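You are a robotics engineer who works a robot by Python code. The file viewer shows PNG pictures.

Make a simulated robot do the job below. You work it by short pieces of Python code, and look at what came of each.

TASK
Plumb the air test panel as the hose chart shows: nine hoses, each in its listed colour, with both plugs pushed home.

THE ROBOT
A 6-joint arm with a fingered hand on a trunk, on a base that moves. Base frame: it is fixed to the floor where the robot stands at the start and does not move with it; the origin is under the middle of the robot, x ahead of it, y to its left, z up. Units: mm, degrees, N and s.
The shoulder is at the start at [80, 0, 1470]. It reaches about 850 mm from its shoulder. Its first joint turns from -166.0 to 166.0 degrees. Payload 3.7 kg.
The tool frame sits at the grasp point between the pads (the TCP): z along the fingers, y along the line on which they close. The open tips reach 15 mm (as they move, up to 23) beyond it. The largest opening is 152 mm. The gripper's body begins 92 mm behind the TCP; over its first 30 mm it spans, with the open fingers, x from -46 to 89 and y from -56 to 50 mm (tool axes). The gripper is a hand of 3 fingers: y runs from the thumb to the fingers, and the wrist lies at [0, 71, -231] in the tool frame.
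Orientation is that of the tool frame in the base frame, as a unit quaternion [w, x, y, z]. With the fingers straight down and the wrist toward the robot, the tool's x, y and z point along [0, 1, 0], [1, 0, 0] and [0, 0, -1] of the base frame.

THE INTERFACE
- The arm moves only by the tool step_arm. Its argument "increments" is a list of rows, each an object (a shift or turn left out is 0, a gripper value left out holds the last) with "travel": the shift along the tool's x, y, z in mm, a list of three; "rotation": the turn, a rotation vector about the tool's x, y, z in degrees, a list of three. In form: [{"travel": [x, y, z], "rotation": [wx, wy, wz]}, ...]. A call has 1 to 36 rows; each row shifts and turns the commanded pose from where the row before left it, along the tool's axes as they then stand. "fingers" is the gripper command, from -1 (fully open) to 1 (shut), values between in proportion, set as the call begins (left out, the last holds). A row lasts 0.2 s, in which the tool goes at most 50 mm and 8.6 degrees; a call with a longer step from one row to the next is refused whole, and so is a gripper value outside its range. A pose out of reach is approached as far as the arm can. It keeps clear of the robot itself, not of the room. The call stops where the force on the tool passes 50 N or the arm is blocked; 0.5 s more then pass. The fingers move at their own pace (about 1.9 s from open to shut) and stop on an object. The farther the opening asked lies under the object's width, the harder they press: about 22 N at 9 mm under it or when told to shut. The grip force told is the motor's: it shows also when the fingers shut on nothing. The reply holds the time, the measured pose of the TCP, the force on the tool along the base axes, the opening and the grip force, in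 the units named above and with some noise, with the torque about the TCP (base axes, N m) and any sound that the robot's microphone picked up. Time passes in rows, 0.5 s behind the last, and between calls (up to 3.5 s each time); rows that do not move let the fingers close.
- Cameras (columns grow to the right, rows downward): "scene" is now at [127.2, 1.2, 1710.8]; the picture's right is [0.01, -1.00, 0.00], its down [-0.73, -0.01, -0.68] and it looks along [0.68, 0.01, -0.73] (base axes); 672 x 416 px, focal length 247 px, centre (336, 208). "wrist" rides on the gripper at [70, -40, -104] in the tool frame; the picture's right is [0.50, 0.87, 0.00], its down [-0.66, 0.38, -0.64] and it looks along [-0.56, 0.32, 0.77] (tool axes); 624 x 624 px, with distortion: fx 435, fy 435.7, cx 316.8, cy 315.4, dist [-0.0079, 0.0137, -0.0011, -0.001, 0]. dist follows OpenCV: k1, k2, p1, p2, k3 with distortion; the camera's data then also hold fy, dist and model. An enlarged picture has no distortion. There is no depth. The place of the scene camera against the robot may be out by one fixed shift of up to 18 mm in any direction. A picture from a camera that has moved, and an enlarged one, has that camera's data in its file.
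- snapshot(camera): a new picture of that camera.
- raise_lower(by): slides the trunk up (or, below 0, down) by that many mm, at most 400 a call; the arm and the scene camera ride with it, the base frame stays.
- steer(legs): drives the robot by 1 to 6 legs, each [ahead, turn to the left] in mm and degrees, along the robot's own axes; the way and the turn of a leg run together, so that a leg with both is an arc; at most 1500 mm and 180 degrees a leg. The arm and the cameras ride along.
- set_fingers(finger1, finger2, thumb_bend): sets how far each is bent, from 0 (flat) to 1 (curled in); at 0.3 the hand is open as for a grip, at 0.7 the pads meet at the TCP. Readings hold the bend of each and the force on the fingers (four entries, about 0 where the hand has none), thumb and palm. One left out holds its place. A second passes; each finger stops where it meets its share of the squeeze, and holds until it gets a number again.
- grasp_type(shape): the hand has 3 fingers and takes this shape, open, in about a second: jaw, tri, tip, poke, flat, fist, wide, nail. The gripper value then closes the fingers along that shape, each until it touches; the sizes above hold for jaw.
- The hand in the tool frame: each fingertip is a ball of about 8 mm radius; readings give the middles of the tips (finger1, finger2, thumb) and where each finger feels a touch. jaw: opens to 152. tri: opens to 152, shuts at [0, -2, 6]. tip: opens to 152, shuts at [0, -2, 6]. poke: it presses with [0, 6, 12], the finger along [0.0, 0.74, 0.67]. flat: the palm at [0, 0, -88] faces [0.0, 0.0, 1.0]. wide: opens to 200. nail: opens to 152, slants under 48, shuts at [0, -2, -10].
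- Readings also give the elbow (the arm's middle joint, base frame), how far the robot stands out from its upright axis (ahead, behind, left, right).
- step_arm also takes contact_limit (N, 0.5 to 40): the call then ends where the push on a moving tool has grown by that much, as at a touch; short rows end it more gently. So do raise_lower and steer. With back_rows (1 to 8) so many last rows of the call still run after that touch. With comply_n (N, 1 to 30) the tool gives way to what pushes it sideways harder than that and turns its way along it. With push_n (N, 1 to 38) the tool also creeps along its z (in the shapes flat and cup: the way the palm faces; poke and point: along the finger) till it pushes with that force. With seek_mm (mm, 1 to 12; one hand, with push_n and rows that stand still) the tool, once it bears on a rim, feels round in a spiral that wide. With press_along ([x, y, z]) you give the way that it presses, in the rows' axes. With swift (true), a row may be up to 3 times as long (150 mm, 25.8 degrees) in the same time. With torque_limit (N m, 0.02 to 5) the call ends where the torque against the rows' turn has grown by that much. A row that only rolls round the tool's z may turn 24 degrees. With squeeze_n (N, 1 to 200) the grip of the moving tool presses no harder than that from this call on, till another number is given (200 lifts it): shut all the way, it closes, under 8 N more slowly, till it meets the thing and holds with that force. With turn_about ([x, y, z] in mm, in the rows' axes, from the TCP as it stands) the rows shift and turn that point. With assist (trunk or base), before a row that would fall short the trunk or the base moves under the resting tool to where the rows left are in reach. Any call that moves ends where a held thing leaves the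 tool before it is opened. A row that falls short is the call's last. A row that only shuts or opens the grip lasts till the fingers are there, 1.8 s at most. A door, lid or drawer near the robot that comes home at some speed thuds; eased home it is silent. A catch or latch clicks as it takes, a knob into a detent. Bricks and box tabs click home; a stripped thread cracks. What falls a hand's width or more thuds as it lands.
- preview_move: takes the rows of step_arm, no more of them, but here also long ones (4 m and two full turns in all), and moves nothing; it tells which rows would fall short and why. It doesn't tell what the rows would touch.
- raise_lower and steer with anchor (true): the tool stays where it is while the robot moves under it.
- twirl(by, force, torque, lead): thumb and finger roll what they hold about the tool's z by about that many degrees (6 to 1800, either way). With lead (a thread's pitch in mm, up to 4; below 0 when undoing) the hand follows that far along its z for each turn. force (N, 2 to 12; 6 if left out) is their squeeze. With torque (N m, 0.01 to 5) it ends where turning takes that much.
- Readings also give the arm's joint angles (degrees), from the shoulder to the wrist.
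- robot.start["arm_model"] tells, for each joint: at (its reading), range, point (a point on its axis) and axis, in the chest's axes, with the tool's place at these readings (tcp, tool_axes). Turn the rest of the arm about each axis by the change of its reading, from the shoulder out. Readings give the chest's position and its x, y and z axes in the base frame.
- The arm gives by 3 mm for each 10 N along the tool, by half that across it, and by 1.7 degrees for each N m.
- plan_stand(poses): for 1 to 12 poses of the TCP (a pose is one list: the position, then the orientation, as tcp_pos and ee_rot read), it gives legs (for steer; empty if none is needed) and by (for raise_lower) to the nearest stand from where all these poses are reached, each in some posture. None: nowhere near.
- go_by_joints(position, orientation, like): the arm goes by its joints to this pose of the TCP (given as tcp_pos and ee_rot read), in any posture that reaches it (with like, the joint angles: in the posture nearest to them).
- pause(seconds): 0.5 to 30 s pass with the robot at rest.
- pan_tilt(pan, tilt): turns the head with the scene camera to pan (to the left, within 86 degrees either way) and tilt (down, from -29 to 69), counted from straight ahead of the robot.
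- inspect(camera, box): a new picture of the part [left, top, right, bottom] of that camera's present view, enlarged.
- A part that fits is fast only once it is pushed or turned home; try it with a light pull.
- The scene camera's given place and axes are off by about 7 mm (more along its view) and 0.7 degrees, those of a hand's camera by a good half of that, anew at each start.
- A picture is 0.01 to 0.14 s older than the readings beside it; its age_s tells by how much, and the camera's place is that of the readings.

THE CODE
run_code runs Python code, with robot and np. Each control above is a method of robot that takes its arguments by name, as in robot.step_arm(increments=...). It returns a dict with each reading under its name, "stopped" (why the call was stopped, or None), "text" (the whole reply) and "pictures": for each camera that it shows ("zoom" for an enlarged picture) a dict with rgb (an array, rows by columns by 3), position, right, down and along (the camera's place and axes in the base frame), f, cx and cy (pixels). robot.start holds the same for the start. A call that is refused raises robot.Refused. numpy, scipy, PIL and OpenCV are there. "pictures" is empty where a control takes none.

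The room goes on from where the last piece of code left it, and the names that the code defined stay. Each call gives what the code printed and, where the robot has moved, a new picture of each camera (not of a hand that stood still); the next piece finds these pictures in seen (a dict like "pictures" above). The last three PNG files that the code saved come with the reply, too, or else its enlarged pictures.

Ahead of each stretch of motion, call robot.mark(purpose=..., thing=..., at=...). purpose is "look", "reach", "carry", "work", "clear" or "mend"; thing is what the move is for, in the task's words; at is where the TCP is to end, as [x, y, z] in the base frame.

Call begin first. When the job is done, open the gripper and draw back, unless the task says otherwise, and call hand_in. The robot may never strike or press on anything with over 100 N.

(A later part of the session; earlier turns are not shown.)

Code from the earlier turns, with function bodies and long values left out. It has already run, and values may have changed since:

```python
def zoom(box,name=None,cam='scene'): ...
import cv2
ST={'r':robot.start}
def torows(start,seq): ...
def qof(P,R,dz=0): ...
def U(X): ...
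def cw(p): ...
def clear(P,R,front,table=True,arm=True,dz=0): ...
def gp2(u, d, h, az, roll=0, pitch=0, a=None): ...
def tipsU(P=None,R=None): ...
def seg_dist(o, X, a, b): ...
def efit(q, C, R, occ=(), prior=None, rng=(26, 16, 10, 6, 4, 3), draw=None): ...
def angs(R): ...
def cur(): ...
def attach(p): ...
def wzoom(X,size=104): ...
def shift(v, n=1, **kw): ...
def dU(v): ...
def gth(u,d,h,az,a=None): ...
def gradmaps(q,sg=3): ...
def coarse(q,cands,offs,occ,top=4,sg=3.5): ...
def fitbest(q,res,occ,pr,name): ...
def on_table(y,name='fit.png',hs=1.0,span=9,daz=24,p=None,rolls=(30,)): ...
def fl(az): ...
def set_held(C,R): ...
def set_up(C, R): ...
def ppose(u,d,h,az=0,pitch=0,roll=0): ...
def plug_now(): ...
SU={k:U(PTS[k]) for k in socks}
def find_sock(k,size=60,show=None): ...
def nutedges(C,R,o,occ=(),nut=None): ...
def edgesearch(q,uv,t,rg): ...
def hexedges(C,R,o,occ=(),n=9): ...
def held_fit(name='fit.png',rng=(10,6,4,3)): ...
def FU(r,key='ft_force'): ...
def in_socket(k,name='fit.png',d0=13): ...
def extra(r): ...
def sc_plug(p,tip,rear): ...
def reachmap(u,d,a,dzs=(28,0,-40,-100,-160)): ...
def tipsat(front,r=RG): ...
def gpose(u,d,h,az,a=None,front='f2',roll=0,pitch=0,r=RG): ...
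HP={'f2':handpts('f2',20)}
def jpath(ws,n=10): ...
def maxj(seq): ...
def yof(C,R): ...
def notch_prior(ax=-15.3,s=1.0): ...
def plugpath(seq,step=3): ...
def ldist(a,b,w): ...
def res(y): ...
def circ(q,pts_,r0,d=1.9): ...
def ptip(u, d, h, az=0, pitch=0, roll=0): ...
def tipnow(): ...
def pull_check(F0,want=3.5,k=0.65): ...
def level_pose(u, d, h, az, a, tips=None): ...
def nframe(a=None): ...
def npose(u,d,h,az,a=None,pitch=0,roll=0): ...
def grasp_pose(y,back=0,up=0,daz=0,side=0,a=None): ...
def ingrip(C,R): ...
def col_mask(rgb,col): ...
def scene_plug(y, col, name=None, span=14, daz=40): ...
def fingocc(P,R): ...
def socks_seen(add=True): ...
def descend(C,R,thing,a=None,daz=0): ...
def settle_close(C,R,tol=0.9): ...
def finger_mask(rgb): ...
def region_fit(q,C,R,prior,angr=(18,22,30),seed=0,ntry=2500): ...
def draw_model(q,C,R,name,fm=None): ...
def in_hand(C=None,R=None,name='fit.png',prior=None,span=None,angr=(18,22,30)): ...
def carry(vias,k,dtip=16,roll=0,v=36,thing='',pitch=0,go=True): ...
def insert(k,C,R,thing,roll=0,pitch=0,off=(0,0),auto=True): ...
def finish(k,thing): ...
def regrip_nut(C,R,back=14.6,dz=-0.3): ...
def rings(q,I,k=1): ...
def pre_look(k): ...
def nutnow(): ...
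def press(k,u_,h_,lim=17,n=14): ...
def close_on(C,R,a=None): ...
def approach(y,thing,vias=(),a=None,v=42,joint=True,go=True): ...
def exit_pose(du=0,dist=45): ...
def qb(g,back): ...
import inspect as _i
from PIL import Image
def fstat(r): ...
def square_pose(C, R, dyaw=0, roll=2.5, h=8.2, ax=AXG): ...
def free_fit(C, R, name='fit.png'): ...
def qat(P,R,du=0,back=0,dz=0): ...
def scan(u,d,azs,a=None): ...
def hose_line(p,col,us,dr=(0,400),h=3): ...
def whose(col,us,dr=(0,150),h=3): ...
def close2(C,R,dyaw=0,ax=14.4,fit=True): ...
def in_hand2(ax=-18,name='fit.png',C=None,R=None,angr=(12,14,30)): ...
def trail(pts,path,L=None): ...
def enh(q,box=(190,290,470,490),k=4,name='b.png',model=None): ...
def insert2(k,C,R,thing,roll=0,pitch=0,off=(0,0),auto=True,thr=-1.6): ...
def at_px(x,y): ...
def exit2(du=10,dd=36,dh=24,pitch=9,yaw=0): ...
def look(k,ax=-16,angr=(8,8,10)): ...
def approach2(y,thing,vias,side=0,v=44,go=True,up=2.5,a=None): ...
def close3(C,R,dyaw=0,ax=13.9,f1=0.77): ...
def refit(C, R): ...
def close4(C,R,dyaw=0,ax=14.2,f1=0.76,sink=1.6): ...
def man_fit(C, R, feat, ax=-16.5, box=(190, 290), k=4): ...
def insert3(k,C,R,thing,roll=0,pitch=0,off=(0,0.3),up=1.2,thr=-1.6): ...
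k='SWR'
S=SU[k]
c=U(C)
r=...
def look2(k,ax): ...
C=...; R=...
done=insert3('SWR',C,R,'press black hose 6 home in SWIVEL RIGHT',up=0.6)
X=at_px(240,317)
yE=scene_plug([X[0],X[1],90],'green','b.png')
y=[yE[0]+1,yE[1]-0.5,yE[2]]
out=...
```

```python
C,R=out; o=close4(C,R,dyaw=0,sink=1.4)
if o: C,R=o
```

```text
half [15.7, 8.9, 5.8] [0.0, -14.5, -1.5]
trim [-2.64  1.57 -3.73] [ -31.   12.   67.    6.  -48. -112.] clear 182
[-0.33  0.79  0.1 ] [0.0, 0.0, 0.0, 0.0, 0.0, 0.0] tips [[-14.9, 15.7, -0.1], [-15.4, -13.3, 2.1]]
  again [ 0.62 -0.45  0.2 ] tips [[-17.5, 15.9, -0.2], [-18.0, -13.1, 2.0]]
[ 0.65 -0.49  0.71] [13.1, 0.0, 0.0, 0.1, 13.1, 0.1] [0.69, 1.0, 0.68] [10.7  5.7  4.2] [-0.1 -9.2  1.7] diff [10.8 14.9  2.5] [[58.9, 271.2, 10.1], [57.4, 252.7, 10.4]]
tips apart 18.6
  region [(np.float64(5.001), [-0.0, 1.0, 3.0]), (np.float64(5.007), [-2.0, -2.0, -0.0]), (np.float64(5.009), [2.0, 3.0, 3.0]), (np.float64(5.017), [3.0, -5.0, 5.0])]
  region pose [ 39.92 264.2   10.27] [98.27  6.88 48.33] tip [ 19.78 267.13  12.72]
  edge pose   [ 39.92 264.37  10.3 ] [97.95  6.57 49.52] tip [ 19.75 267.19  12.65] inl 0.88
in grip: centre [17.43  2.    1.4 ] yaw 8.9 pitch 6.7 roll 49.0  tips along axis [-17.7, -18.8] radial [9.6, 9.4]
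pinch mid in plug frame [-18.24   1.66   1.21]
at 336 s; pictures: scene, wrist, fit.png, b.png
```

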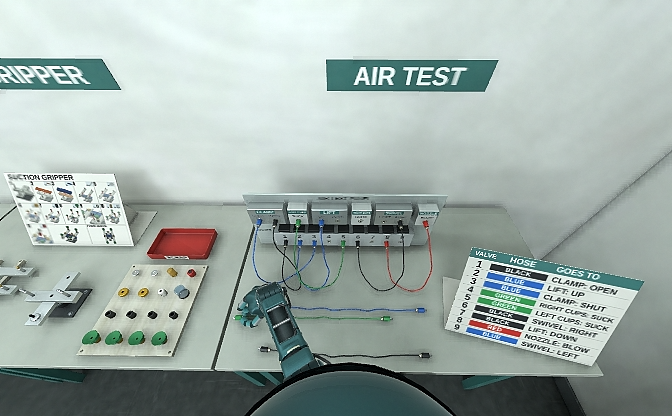

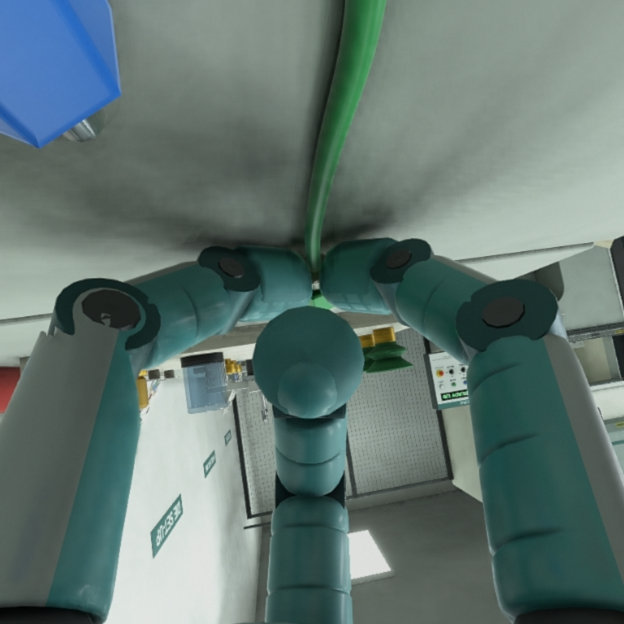

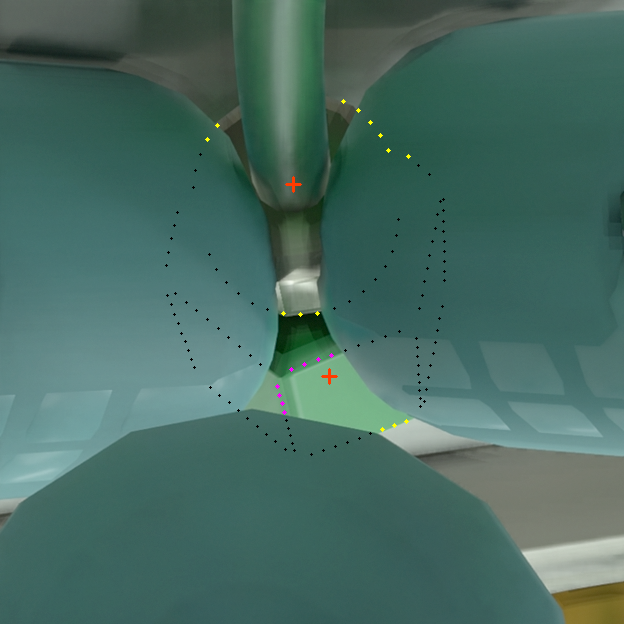

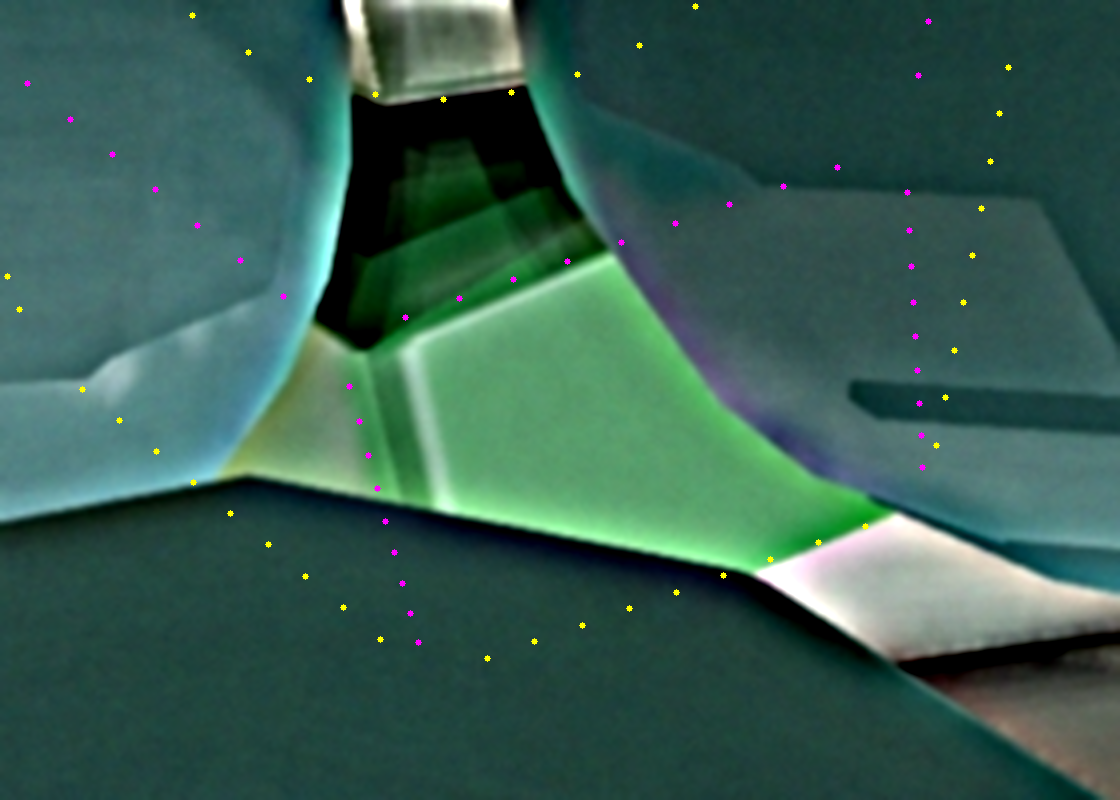

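```python
def seg_clear(P,R,pts,rad):
    S_=HP['f2']; Y=U(S_[:,:3]@R.T+P); pts=np.array(pts,float); D=np.vstack([np.linspace(a,b,8) for a,b in zip(pts[:-1],pts[1:])])
    d=np.linalg.norm(Y[:,None]-D[None],axis=2)-S_[:,3:4]-rad; i=np.unravel_index(d.argmin(),d.shape); return round(d.min(),1),int(i[0]),D[i[1]].round().tolist()
def rigid(k): S=SU[k]; return [(S[0],4,S[2]),(S[0],24,S[2])]
def upper(k,du=0): u_=SU[k][0]; return [(u_,30,201),(u_,45,197),(u_+du*.05,62,186),(u_+du*.15,78,166),(u_+du*.3,92,138),(u_+du*.6,105,100),(u_+du*.85,120,60),(u_+du,140,20)]
def lower(k): u_=SU[k][0]; return [(u_,30,76),(u_,50,72),(u_,75,58),(u_,100,35),(u_,130,10)]
S=SU['V4']
for pi in(0,3):
  for ro in(0,10,20,30):
    g=ptip(S[0],-8.3,S[2],pitch=pi,roll=ro)
    print(pi,ro,'UPplug',seg_clear(*g,rigid('UP'),8),'strand',seg_clear(*g,upper('UP',20),2.5),'V5',seg_clear(*g,rigid('V5'),8)[0],seg_clear(*g,lower('V5'),2.5)[0],'V3',seg_clear(*g,rigid('V3'),8)[0],'panel',round(clear(*g,'f2')[0][0],1),qof(*g).round())
```

```text
0 0 UPplug (np.float64(23.0), 45, [313.0, 24.0, 201.0]) strand (np.float64(-6.5), 44, [314.0, 64.0, 183.0]) V5 20.7 16.5 V3 20.7 panel 16.8 [ -9.  28.  60. -28. -83. -33.]
0 10 UPplug (np.float64(32.1), 44, [313.0, 24.0, 201.0]) strand (np.float64(-10.4), 24, [318.0, 88.0, 146.0]) V5 20.4 11.9 V3 22.5 panel 15.7 [ -4.  27.  63. -17. -81. -38.]
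0 20 UPplug (np.float64(43.7), 44, [313.0, 24.0, 201.0]) strand (np.float64(-6.1), 23, [318.0, 90.0, 142.0]) V5 20.8 6.6 V3 23.9 panel 14.5 [  1.  27.  62.  -7. -79. -43.]
0 30 UPplug (np.float64(56.7), 43, [313.0, 24.0, 201.0]) strand (np.float64(1.2), 22, [318.0, 90.0, 142.0]) V5 21.8 1.5 V3 25.4 panel 14.1 [  5.  27.  59.   4. -77. -48.]
3 0 UPplug (np.float64(29.0), 45, [313.0, 24.0, 201.0]) strand (np.float64(-7.9), 44, [314.0, 69.0, 177.0]) V5 20.7 14.7 V3 20.5 panel 19.2 [-10.  26.  63. -29. -80. -31.]
3 10 UPplug (np.float64(38.0), 44, [313.0, 24.0, 201.0]) strand (np.float64(-9.5), 24, [319.0, 92.0, 138.0]) V5 20.5 9.8 V3 22.2 panel 18.2 [ -4.  25.  65. -18. -78. -37.]
3 20 UPplug (np.float64(48.6), 44, [313.0, 24.0, 201.0]) strand (np.float64(-6.9), 23, [319.0, 92.0, 138.0]) V5 20.9 4.2 V3 23.7 panel 17.2 [  1.  24.  64.  -7. -76. -42.]
3 30 UPplug (np.float64(61.6), 43, [313.0, 24.0, 201.0]) strand (np.float64(-0.2), 22, [319.0, 94.0, 133.0]) V5 22.2 -2.1 V3 25.2 panel 16.8 [  6.  25.  60.   5. -73. -48.]
at 336 s; pictures: none, as the robot has not moved
```

```python
k='V4'; S=SU[k]; c=U(C)
vias=[ppose(c[0]+15,c[1]-5,78,88,7),ppose(220,235,135,48,8,5),ppose(385,165,120,14,4,18),ptip(372,75,95,4,2,25),ptip(S[0]+6,36,S[2]+3,0,0,25)]
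r=carry(vias,k,dtip=17,roll=25,thing='green hose 4 to valve 4',v=34)
if r is not None: C,R=look2(k,-18.5)
```

```text
rows 21 margin 24.1 qmin [ -31.   -9.   70.   -7.  -91. -109.] qmax [ 14.  22. 119.   4. -52. -45.] maxstep 9.6
clear panel 39.5 (pt 8) table 11.1
[[43, 263, 23, 96, 7], [83, 255, 88, 81, 7], [156, 244, 113, 63, 8], [232, 229, 134, 46, 8], [314, 195, 127, 28, 7], [382, 149, 114, 12, 4], [349, 65, 83, 1, 1]]
t 340.8 stop None tcp [1014.9, -21.4, 933.5] F [0.1, -0.4, 0.8] M [-0.02, 0.0, -0.02] bend [0.69, 1.0, 0.68] ff [12.4, 0.0, 0.1, 0.0, 12.4, 0.0]
   tips [[10.7, 5.7, 4.2], [19.4, -10.9, -46.9], [-0.1, -9.2, 1.7]] q [3.1, 21.9, 0.0, 68.9, -1.0, -80.9, -45.5] chest [413.0, 75.5, 1477.1] base [408.9, 78.1, -12.2]
   ! touch: [[9.1, 1.3, 5.4], -, [5.1, -5.7, 9.2]]
held [333.63  35.43  75.58] [ 0.3   0.02 74.54] socket [335.25   1.9   76.7 ]
at 341 s; pictures: scene, wrist, b.png, a.png
```

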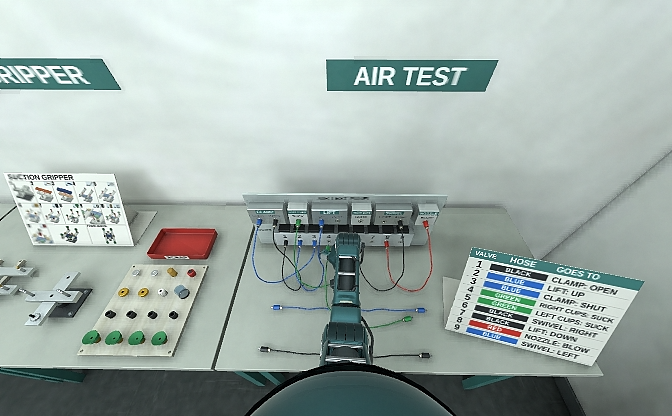

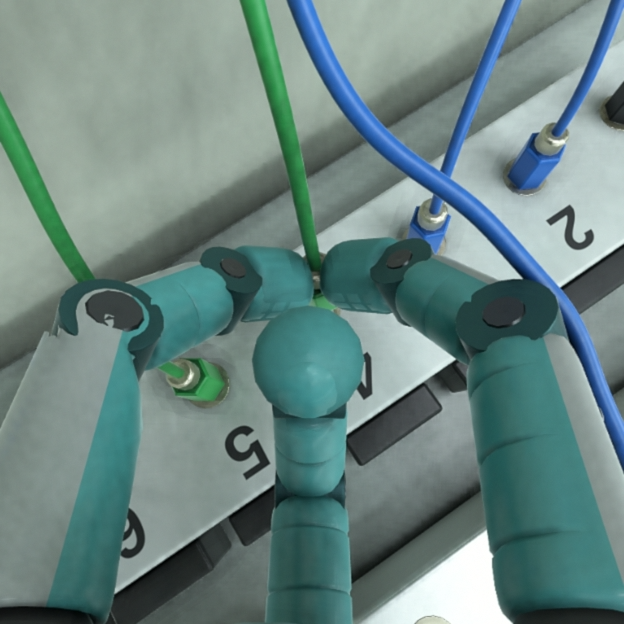

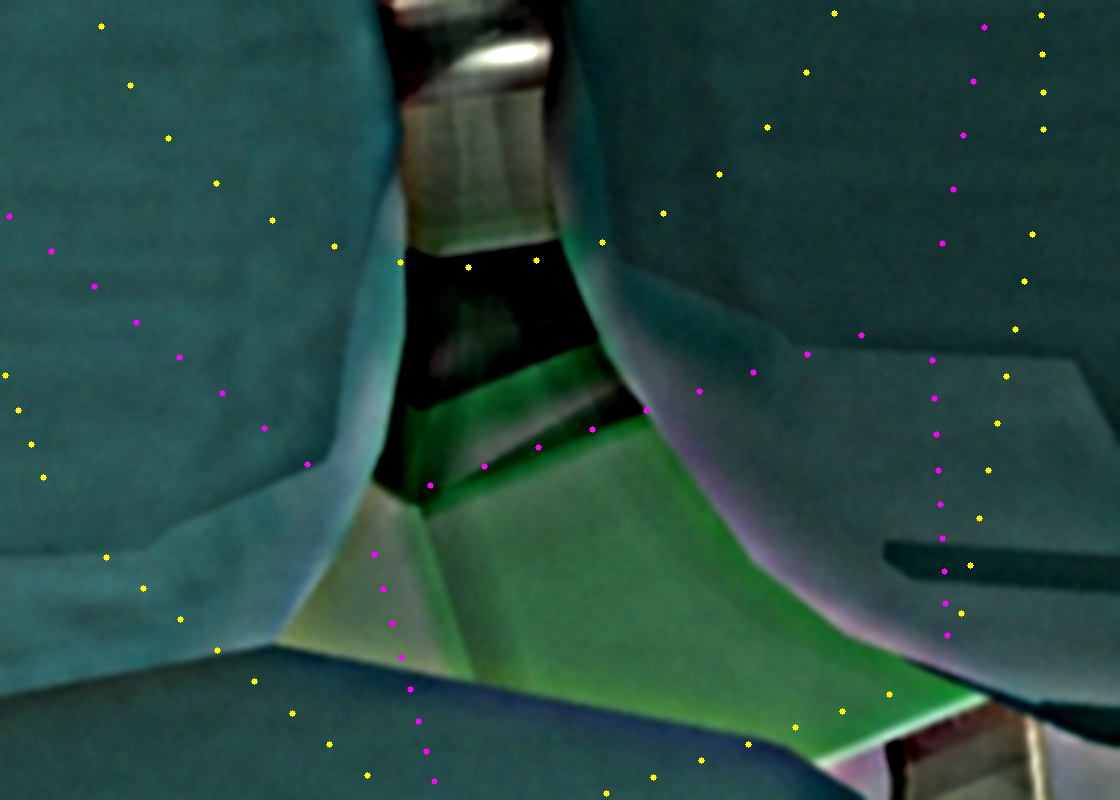

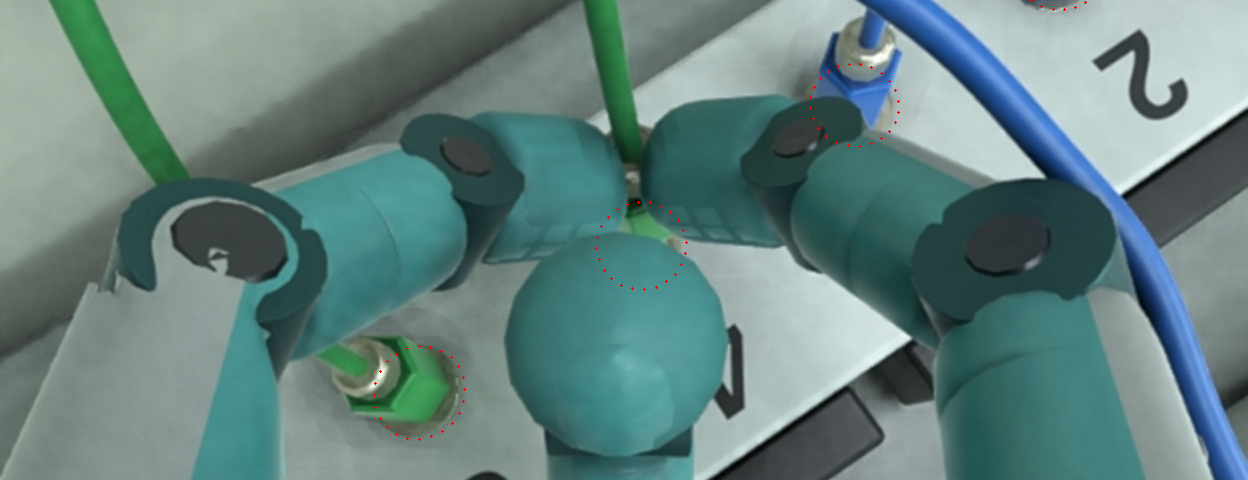

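```python
C,R=man_fit(C,R,{'near':[(420,510)],'ridge':[(475,678)],'nearR':[(652,412)],'nearL':[(373,482)],'far':[(820,762),(985,697)]},ax=-18.5)
SU['V4']=np.array([335.6,1.9,75.8])
done=insert3('V4',C,R,'press green hose 4 home in valve 4',off=(0,0.6),up=1.0)
print(done)
if done: finish('V4','green hose 4 in valve 4')
```

```text
manual [333.22  35.07  76.07] [ 0.78  3.36 71.19] rms 0.31
in grip: centre [17.67  2.62  1.71] yaw 10.8 pitch 9.5 roll 45.4  tips along axis [-17.7, -19.3] radial [9.7, 9.5]
end clearance 11.7 [  3.  29.  58.  -1. -81. -45.]
rows 12 margin 31.7 qmin [  3.  23.  59.  -1. -83. -45.] qmax [  3.  29.  68.  -1. -81. -45.] maxstep 1.3
fed: F [-0.34  3.97 -0.1 ] tip [335.53  -2.43  75.7 ] socket [335.6   1.9  75.8] None
nut [335.46  33.57  75.97] corr 0.1 0.8
STOPPED stopped in row 14: the force on the tool changed by as much as was asked; the commanded pose now lies on the row's line, as far along as the tool got
pressed: F [-0.15  5.26  1.4 ] nut [335.34  25.67  75.06] heard snap ff [14.9, 0.1, 0.0, 0.0, 12.3, 0.1]
True
pull [-0.32 -1.87  0.48] ff [11.9, 0.0, 0.0, 0.1, 11.5, 0.0] tips [[328.7, 28.2, 81.1], [345.4, 28.4, 73.6]] None
[[18.4, 10.7, 6.1], [19.4, -10.9, -46.9], [-0.1, -19.0, -0.3]] None
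in socket [336.71  12.21  74.14] [-0.81  2.97 10.61] inl 0.82 sc 0.63 pin at face [ 1.26  0.01 -1.13]
at 350 s; pictures: scene, wrist, a.png
```

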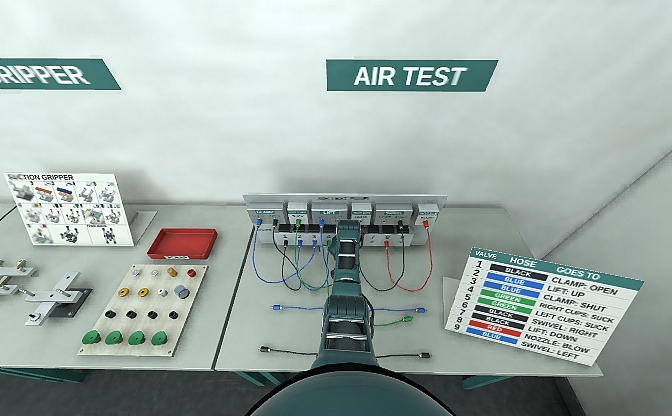

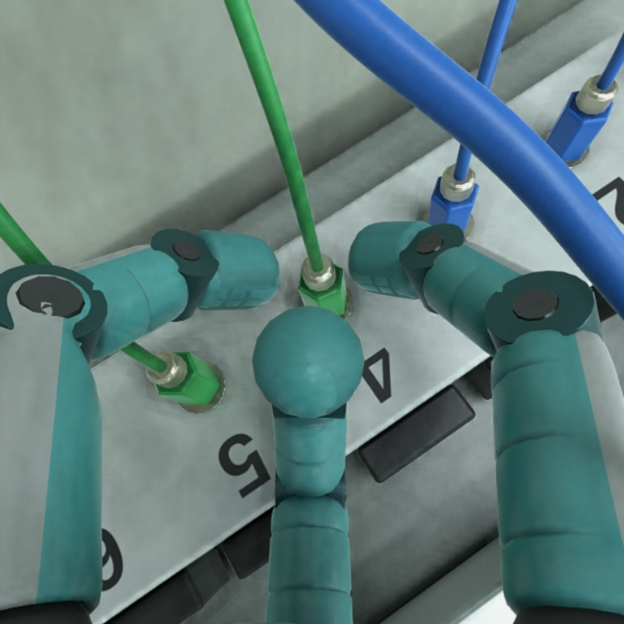

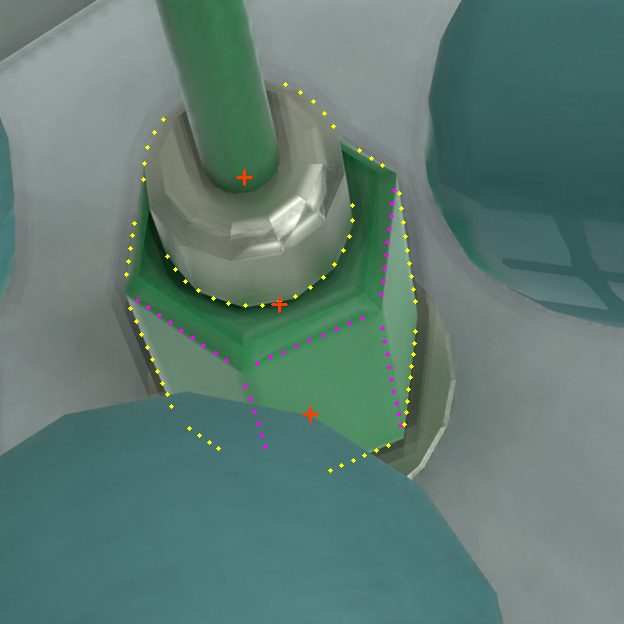

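```python
X=at_px(407,319); yR=scene_plug([X[0],X[1],-80],'green','b.png'); p=zoom([330,290,470,380],'s.png'); print(hose_line(p,'blue',range(520,620,20),(200,300)))
y=[yR[0]-0.5,yR[1]+1.5,yR[2]]
out=approach2(y,'second plug of green hose 4',[exit2(26,38,32,4),npose(455,175,125,-32,pitch=5,roll=8)],v=42)
```

```text
scene plug [604.49 260.02 -72.  ] score 1.01
[(520, [228.0]), (540, [229.0]), (560, [231.2]), (580, [231.8]), (600, [230.5])]
rows 14 margin 15.2 qmin [   3.   -4.   64.  -30. -100.  -48.] qmax [ 16.  27. 109.  -1. -84.   5.] maxstep 13.1
clear panel 23.0 (pt 8) table 2.6
[[350, 39, 88], [385, 86, 104], [424, 133, 108], [467, 180, 126], [514, 207, 94], [556, 244, 68], [586, 270, 33]]
[-0.17  0.14  0.3 ] [0.1, 0.1, 0.1, 0.1, 0.0, 0.0] [[578.1, 251.6, 11.5], [589.3, 285.6, 12.1]]
plug [603.62 262.32   8.45] [-74.28   0.08  30.37] inliers 0.93 score 0.80
in grip: centre [16.63 -1.05 -5.07] yaw -2.4 pitch -0.0 roll 30.5  tips along axis [-21.7, -20.1] radial [17.5, 18.9]
at 353 s; pictures: scene, wrist, b.png, s.png, fit.png
```

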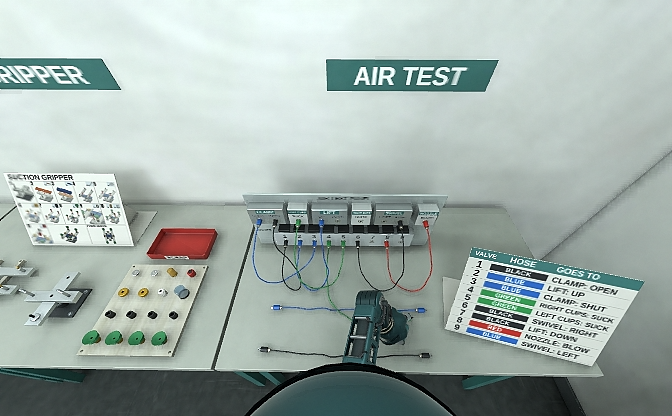

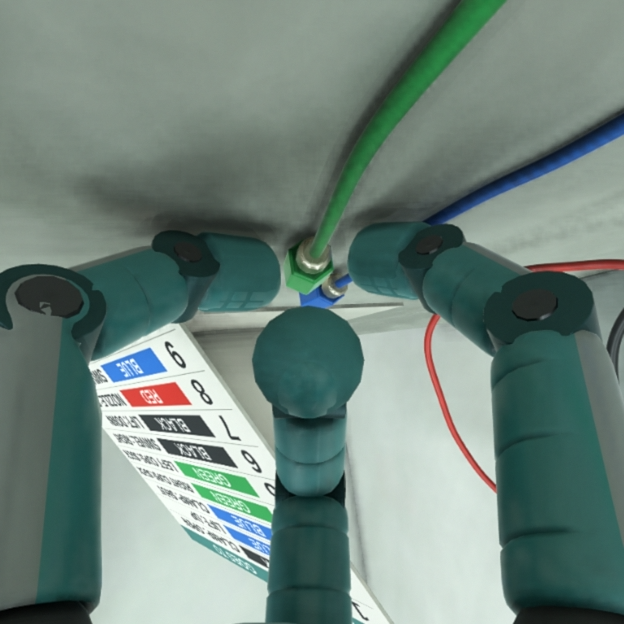

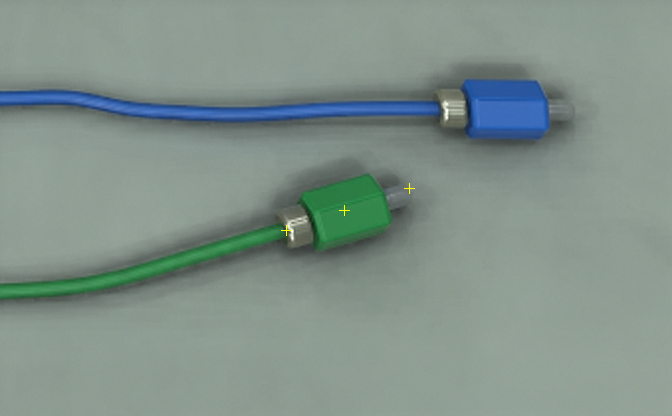

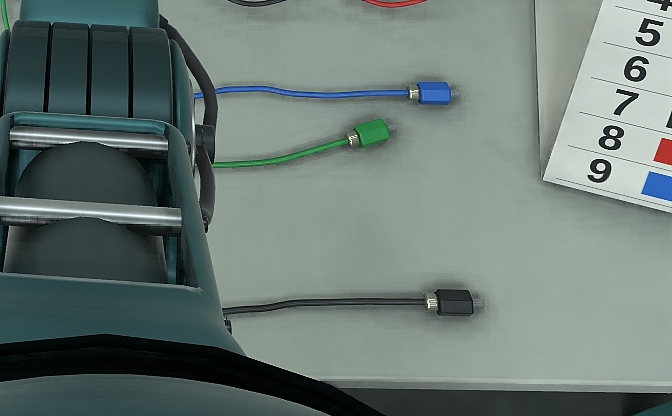

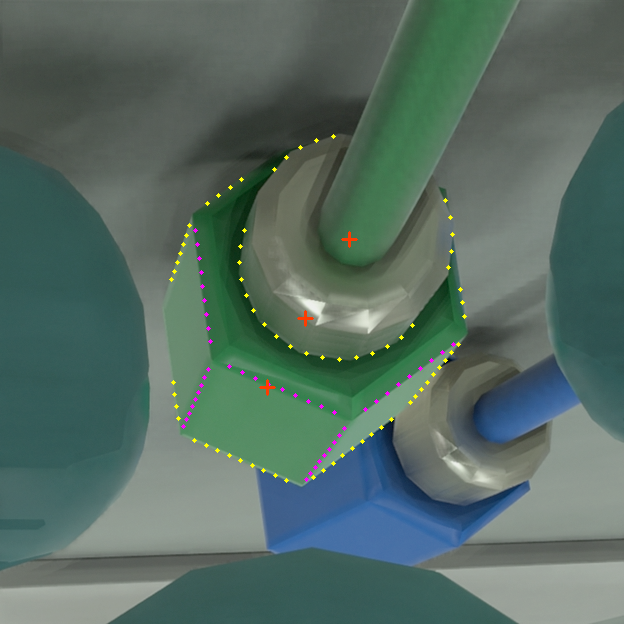

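```python
src=_i.getsource(close4).replace('t[2]>0.6 and','t[2]>1.6 and').replace("t[0]<-18.3","t[0]<-18.8").replace('def close4','def close5'); exec(src)
C,R=out; o=close5(C,R,dyaw=0,sink=1.5)
if o: C,R=o
```

```text
half [15.5, 8.7, 5.5] [-0.1, -13.7, -1.3]
trim [ 2.36 -0.69 -6.26] [ 16.   2.  80. -30. -92.   8.] clear 124
[ 0.27 -0.16  1.  ] [0.4, 0.0, 0.0, 0.0, 0.0, 0.0] tips [[-17.9, 14.8, 0.1], [-17.6, -13.2, 2.5]]
[ 0.04 -0.11  0.03] [9.7, 0.0, 0.1, 0.0, 10.2, 0.0] [0.67, 1.0, 0.68] [13.3  7.1  5.6] [-0.1 -7.8  1.2] diff [13.4 14.9  4.4] [[584.4, 255.2, 8.9], [592.2, 273.9, 12.0]]
tips apart 20.5
  region [(np.float64(6.354), [6.0, 2.0, 0.0]), (np.float64(6.356), [6.0, 1.0, -1.0]), (np.float64(6.359), [5.0, 0.0, 1.0]), (np.float64(6.359), [7.0, 3.0, 0.0])]
  region pose [602.88 257.44  12.98] [-59.14   8.92  26.63] tip [620.27 247.05  16.16]
  edge pose   [602.68 257.03  12.71] [-57.16   7.71  29.78] tip [619.75 246.02  15.46] inl 0.53
in grip: centre [14.97  4.56  3.16] yaw 17.0 pitch 7.5 roll 29.6  tips along axis [-14.7, -17.9] radial [11.6, 8.7]
pinch mid in plug frame [-16.34   1.25  -0.79]
at 356 s; pictures: scene, wrist, fit.png, b.png
```

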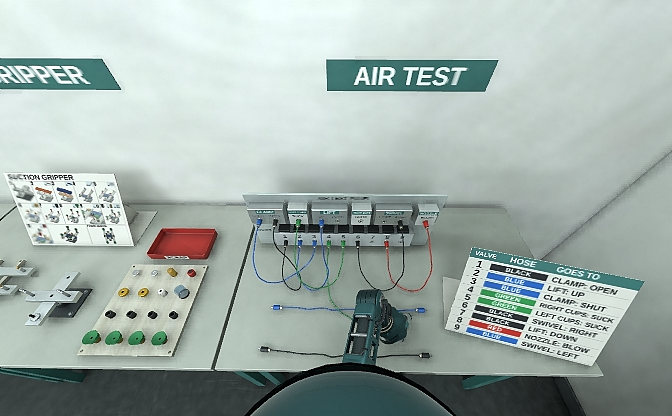

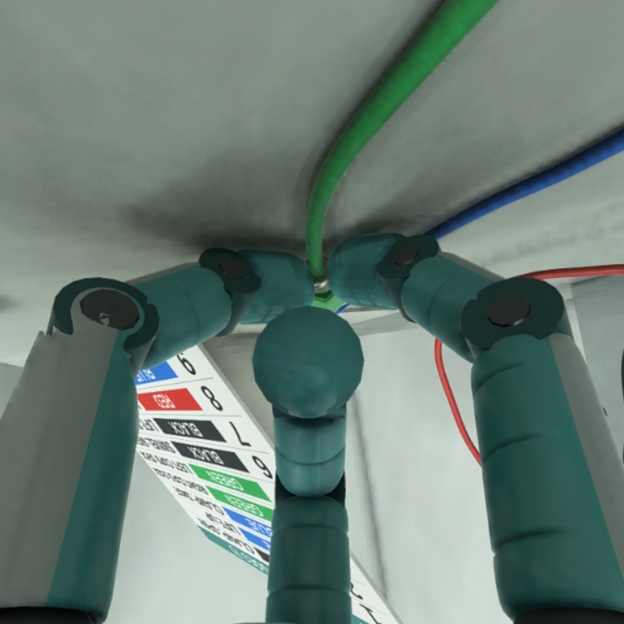

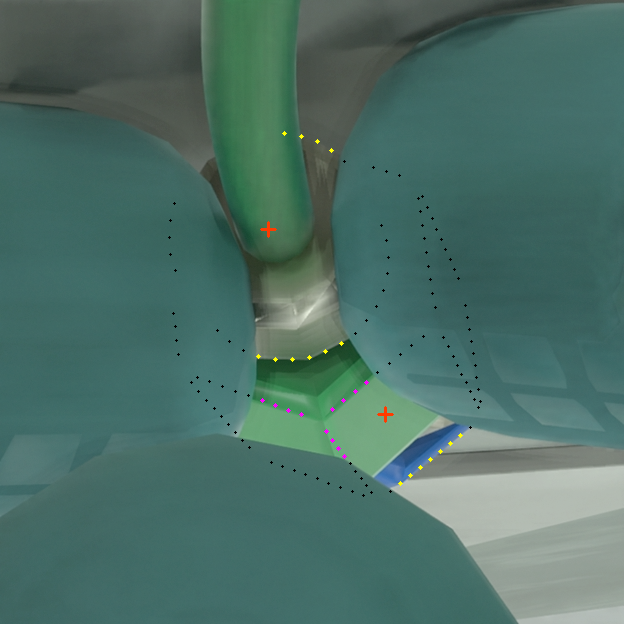

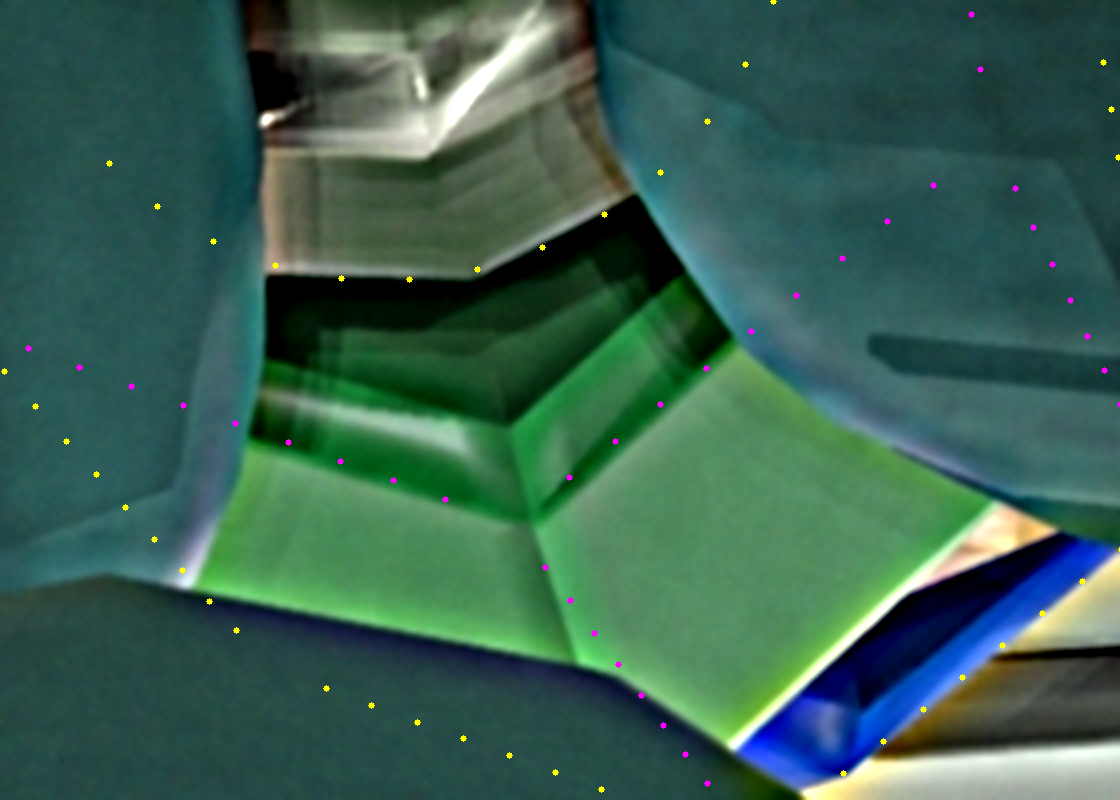

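```python
C,R=man_fit(C,R,{'near':[(532,526)],'ridge':[(580,664)],'nearR':[(737,342)],'nearL':[(250,440)],'far':[(735,748),(997,505)]},ax=-16.5)
set_held(C,R); set_up(C,R)
k='RCUP'; S=SU[k]; c=U(C)
r=carry([ppose(c[0]-18,c[1]-3,72,-56,8),ppose(510,185,155,-22,12),ptip(S[0]+6,85,S[2]-4,-3,7),ptip(S[0],40,S[2],0,1)],k,dtip=17,thing='green hose 4 to RIGHT CUPS',v=38)
if r is not None: C,R=look2(k,-16.5)
```

```text
manual [603.41 258.17  12.49] [-62.57   7.21  26.  ] rms 0.34
in grip: centre [15.35  3.27  2.94] yaw 11.5 pitch 7.0 roll 25.8  tips along axis [-15.8, -17.2] radial [11.5, 9.0]
rows 13 margin 10.2 qmin [   5.   -5.   85.  -33. -105.  -57.] qmax [ 15.  25. 116. -27. -95.   6.] maxstep 8.7
clear panel 38.1 (pt 8) table 13.4
[[599, 257, 27, -61, 7], [560, 231, 100, -45, 9], [515, 189, 149, -24, 12], [459, 109, 192, -5, 7], [449, 37, 202, 0, 0]]
t 359.1 stop None tcp [987.7, -132.4, 1059.6] F [0.2, -0.1, -1.0] M [0.03, 0.02, 0.0] bend [0.67, 1.0, 0.68] ff [10.1, 0.0, 0.0, 0.0, 10.5, 0.0]
   tips [[13.3, 7.1, 5.6], [19.4, -10.9, -46.9], [-0.1, -7.8, 1.2]] q [4.8, 25.0, 0.0, 92.7, -27.1, -104.2, -56.2] chest [412.4, 74.9, 1477.4] base [408.9, 78.1, -12.2]
   ! touch: [[10.1, 2.8, 6.5], -, [4.6, -4.9, 7.4]]
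held [450.23  38.31 202.37] [-0.3   0.37 26.33] socket [448.73   1.9  201.95]
V7 [499.5    1.9   77.09] [-0.9   0.    0.39] 3692 0.99
at 359 s; pictures: scene, wrist, b.png, a.png
```

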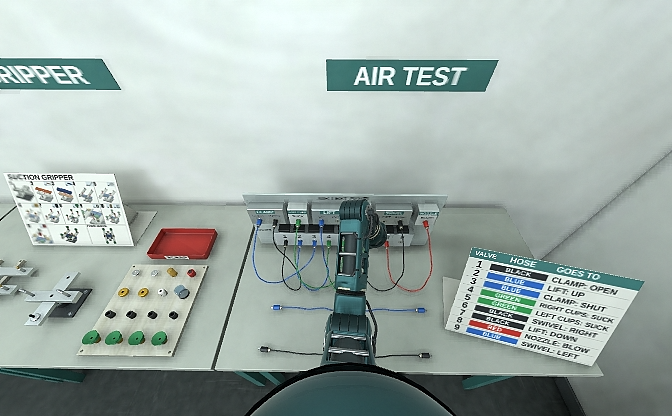

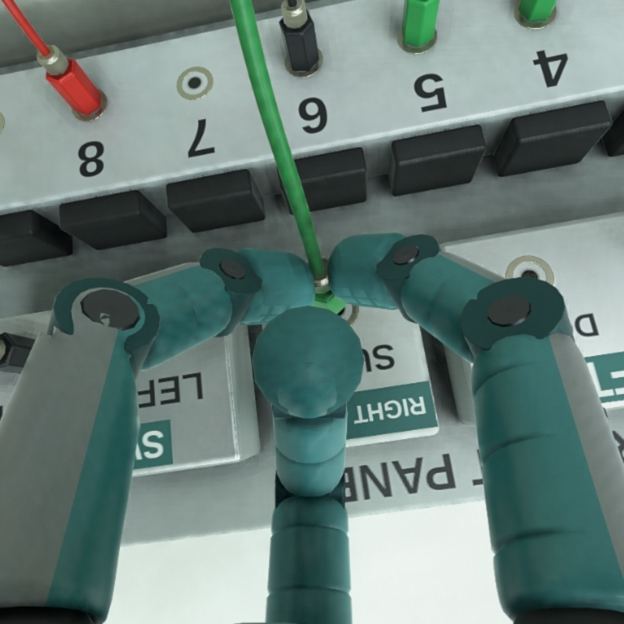

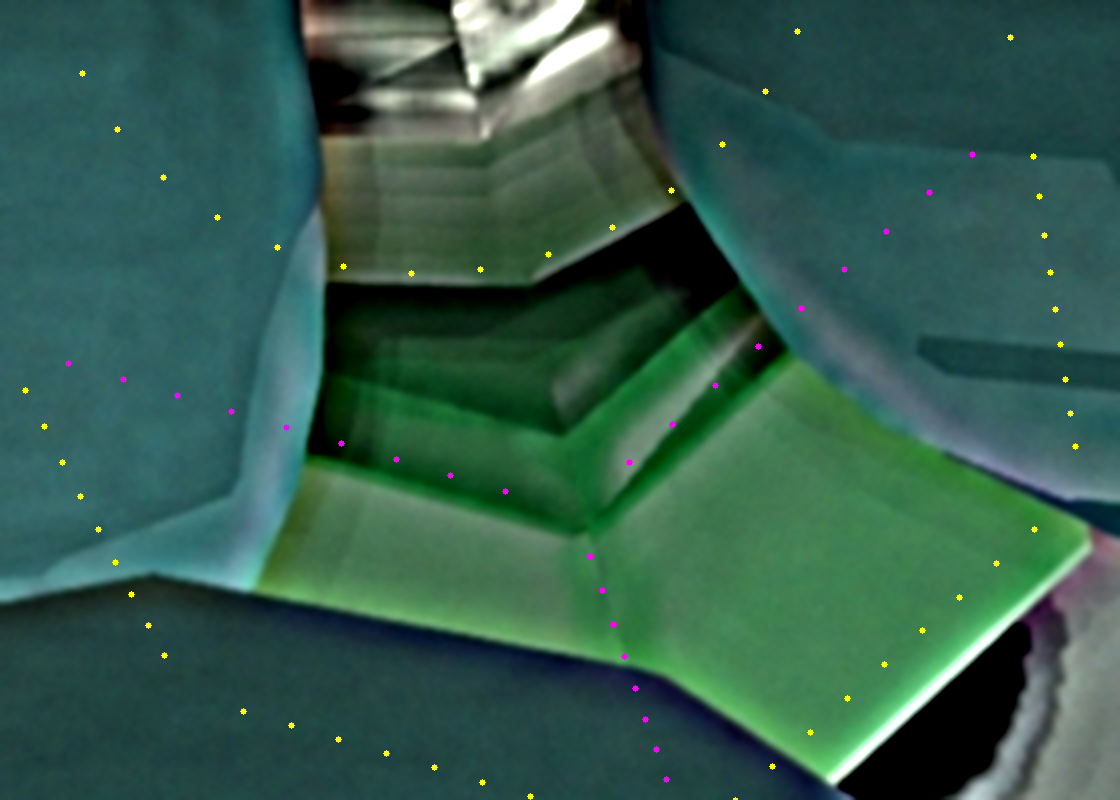

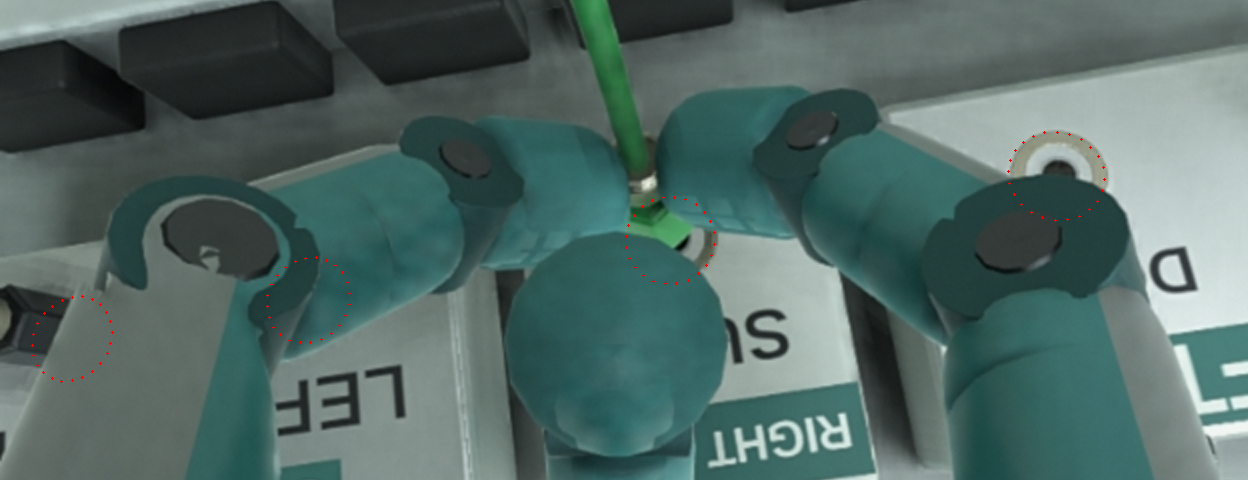

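```python
C,R=man_fit(C,R,{'near':[(588,537)],'ridge':[(632,668)],'nearR':[(790,358)],'nearL':[(306,458)],'far':[(833,785)],'farv':[(1095,546)]},ax=-16.5)
SU['RCUP']=np.array([448.2,1.9,201.6])
done=insert3('RCUP',C,R,'press green hose 4 home in RIGHT CUPS',up=0.6)
print(done)
if done: finish('RCUP','green hose 4 in RIGHT CUPS')
```

```text
manual [450.17  38.31 203.12] [-0.33  3.12 25.9 ] rms 0.21
in grip: centre [15.26  3.32  3.69] yaw 11.5 pitch 9.8 roll 25.3  tips along axis [-15.9, -17.1] radial [11.4, 9.0]
end clearance 9.9 [   4.   31.   82.  -27. -104.  -56.]
rows 12 margin 9.7 qmin [   4.   26.   83.  -27. -105.  -57.] qmax [   5.   31.   91.  -27. -104.  -56.] maxstep 1.5
STOPPED stopped in row 12: the force on the tool changed by as much as was asked; the commanded pose now lies on the row's line, as far along as the tool got
fed: F [-0.18  1.48 -1.3 ] tip [447.67  -2.43 201.16] socket [448.2   1.9 201.6] None
nut [447.67  33.57 201.14] corr 0.5 1.1
STOPPED stopped in row 14: the force on the tool changed by as much as was asked; the commanded pose now lies on the row's line, as far along as the tool got
pressed: F [-0.36  5.72  0.3 ] nut [448.34  27.39 200.43] heard snap ff [11.9, 0.0, 0.0, 0.0, 12.5, 0.1]
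True
pull [ 0.98 -2.47  1.33] ff [10.0, 0.1, 0.0, 0.0, 11.9, 0.0] tips [[436.0, 27.4, 200.4], [456.3, 28.7, 203.8]] None
[[20.3, 11.0, 5.5], [19.4, -10.9, -46.9], [0.2, -20.7, 0.2]] None
in socket [448.34  10.82 201.51] [-0.04  2.16 19.56] inl 0.97 sc 0.68 pin at face [0.15 0.01 0.25]
at 367 s; pictures: scene, wrist, a.png
```

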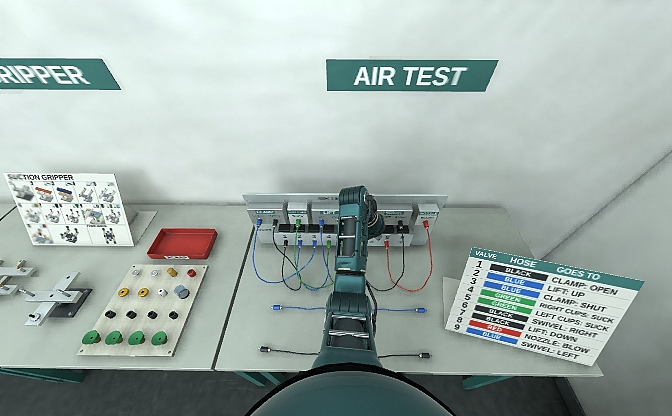

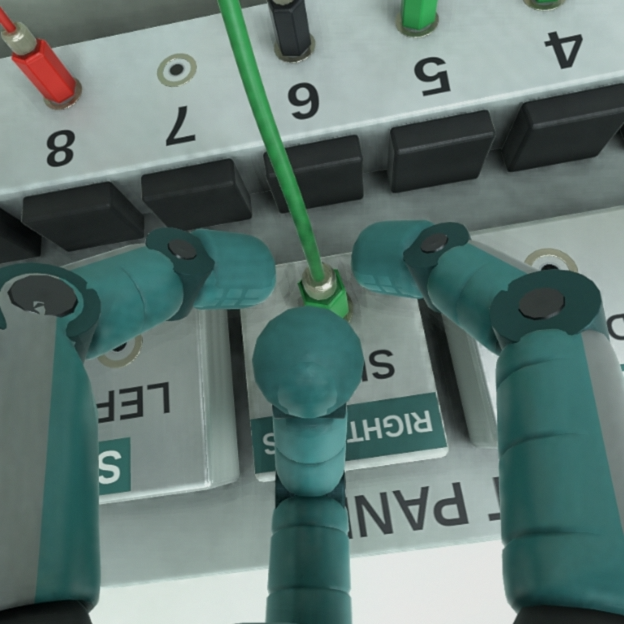

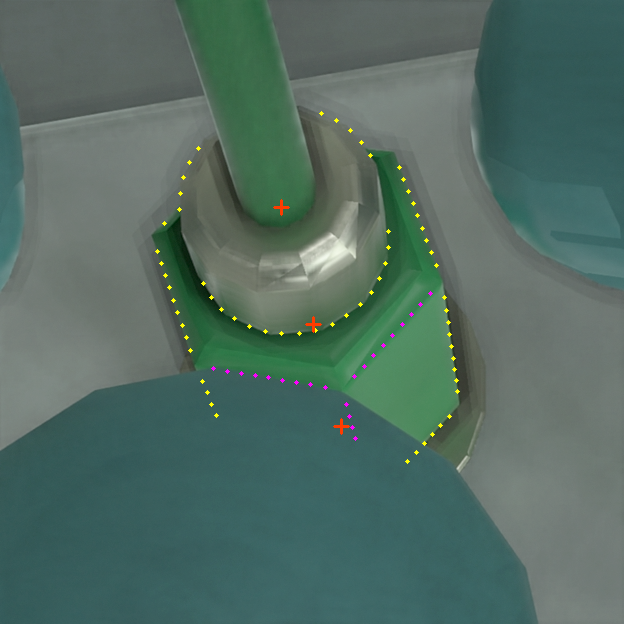

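```python
X=at_px(423,355); yR=scene_plug([X[0],X[1],-90],'black','b.png'); scan(yR[0],yR[1],[yR[2]])
print('I-L later'); scan(210,350,[95,105,115]); print('F-L later'); scan(230,228,[95,105,115])
y=[yR[0]-0.5,yR[1]+1.5,yR[2]]
g=grasp_pose(y); pv=robot.preview_move(increments=torows(cur(),[exit2(8,42,26,9),npose(545,215,160,-40,pitch=12),grasp_pose(y,14,36),g])); print(pv['text'] if isinstance(pv,dict) else pv)
```

```text
scene plug [639.98 366.95 -90.  ] score 0.76
-90.0 trunk -90 0 clear 91 pt 8 [ 27.  -6.  89. -29. -96.  11.]
I-L later
95 trunk -240 0 clear 264 pt 87 [  -5.  -11.   93.   23.  -60. -150.]
105 trunk -230 0 clear 249 pt 88 [  -5.   -6.   89.   27.  -64. -160.]
115 trunk -220 0 clear 233 pt 93 [  -5.   -2.   85.   29.  -68. -169.]
F-L later
95 trunk -270 0 clear 142 pt 87 [   0.   11.   69.   26.  -59. -156.]
105 trunk -260 0 clear 127 pt 88 [   0.   16.   62.   29.  -61. -167.]
115 trunk -260 -60 clear 111 pt 93 [  -1.   18.   72.   29.  -77. -169.]
every row is in reach
fingertips at the last pose, as now bent (base frame): [[660.0, -231.0, 861.0], [641.0, -185.0, 889.0], [623.0, -224.0, 860.0]]
at 367 s; pictures: scene, wrist, b.png
```

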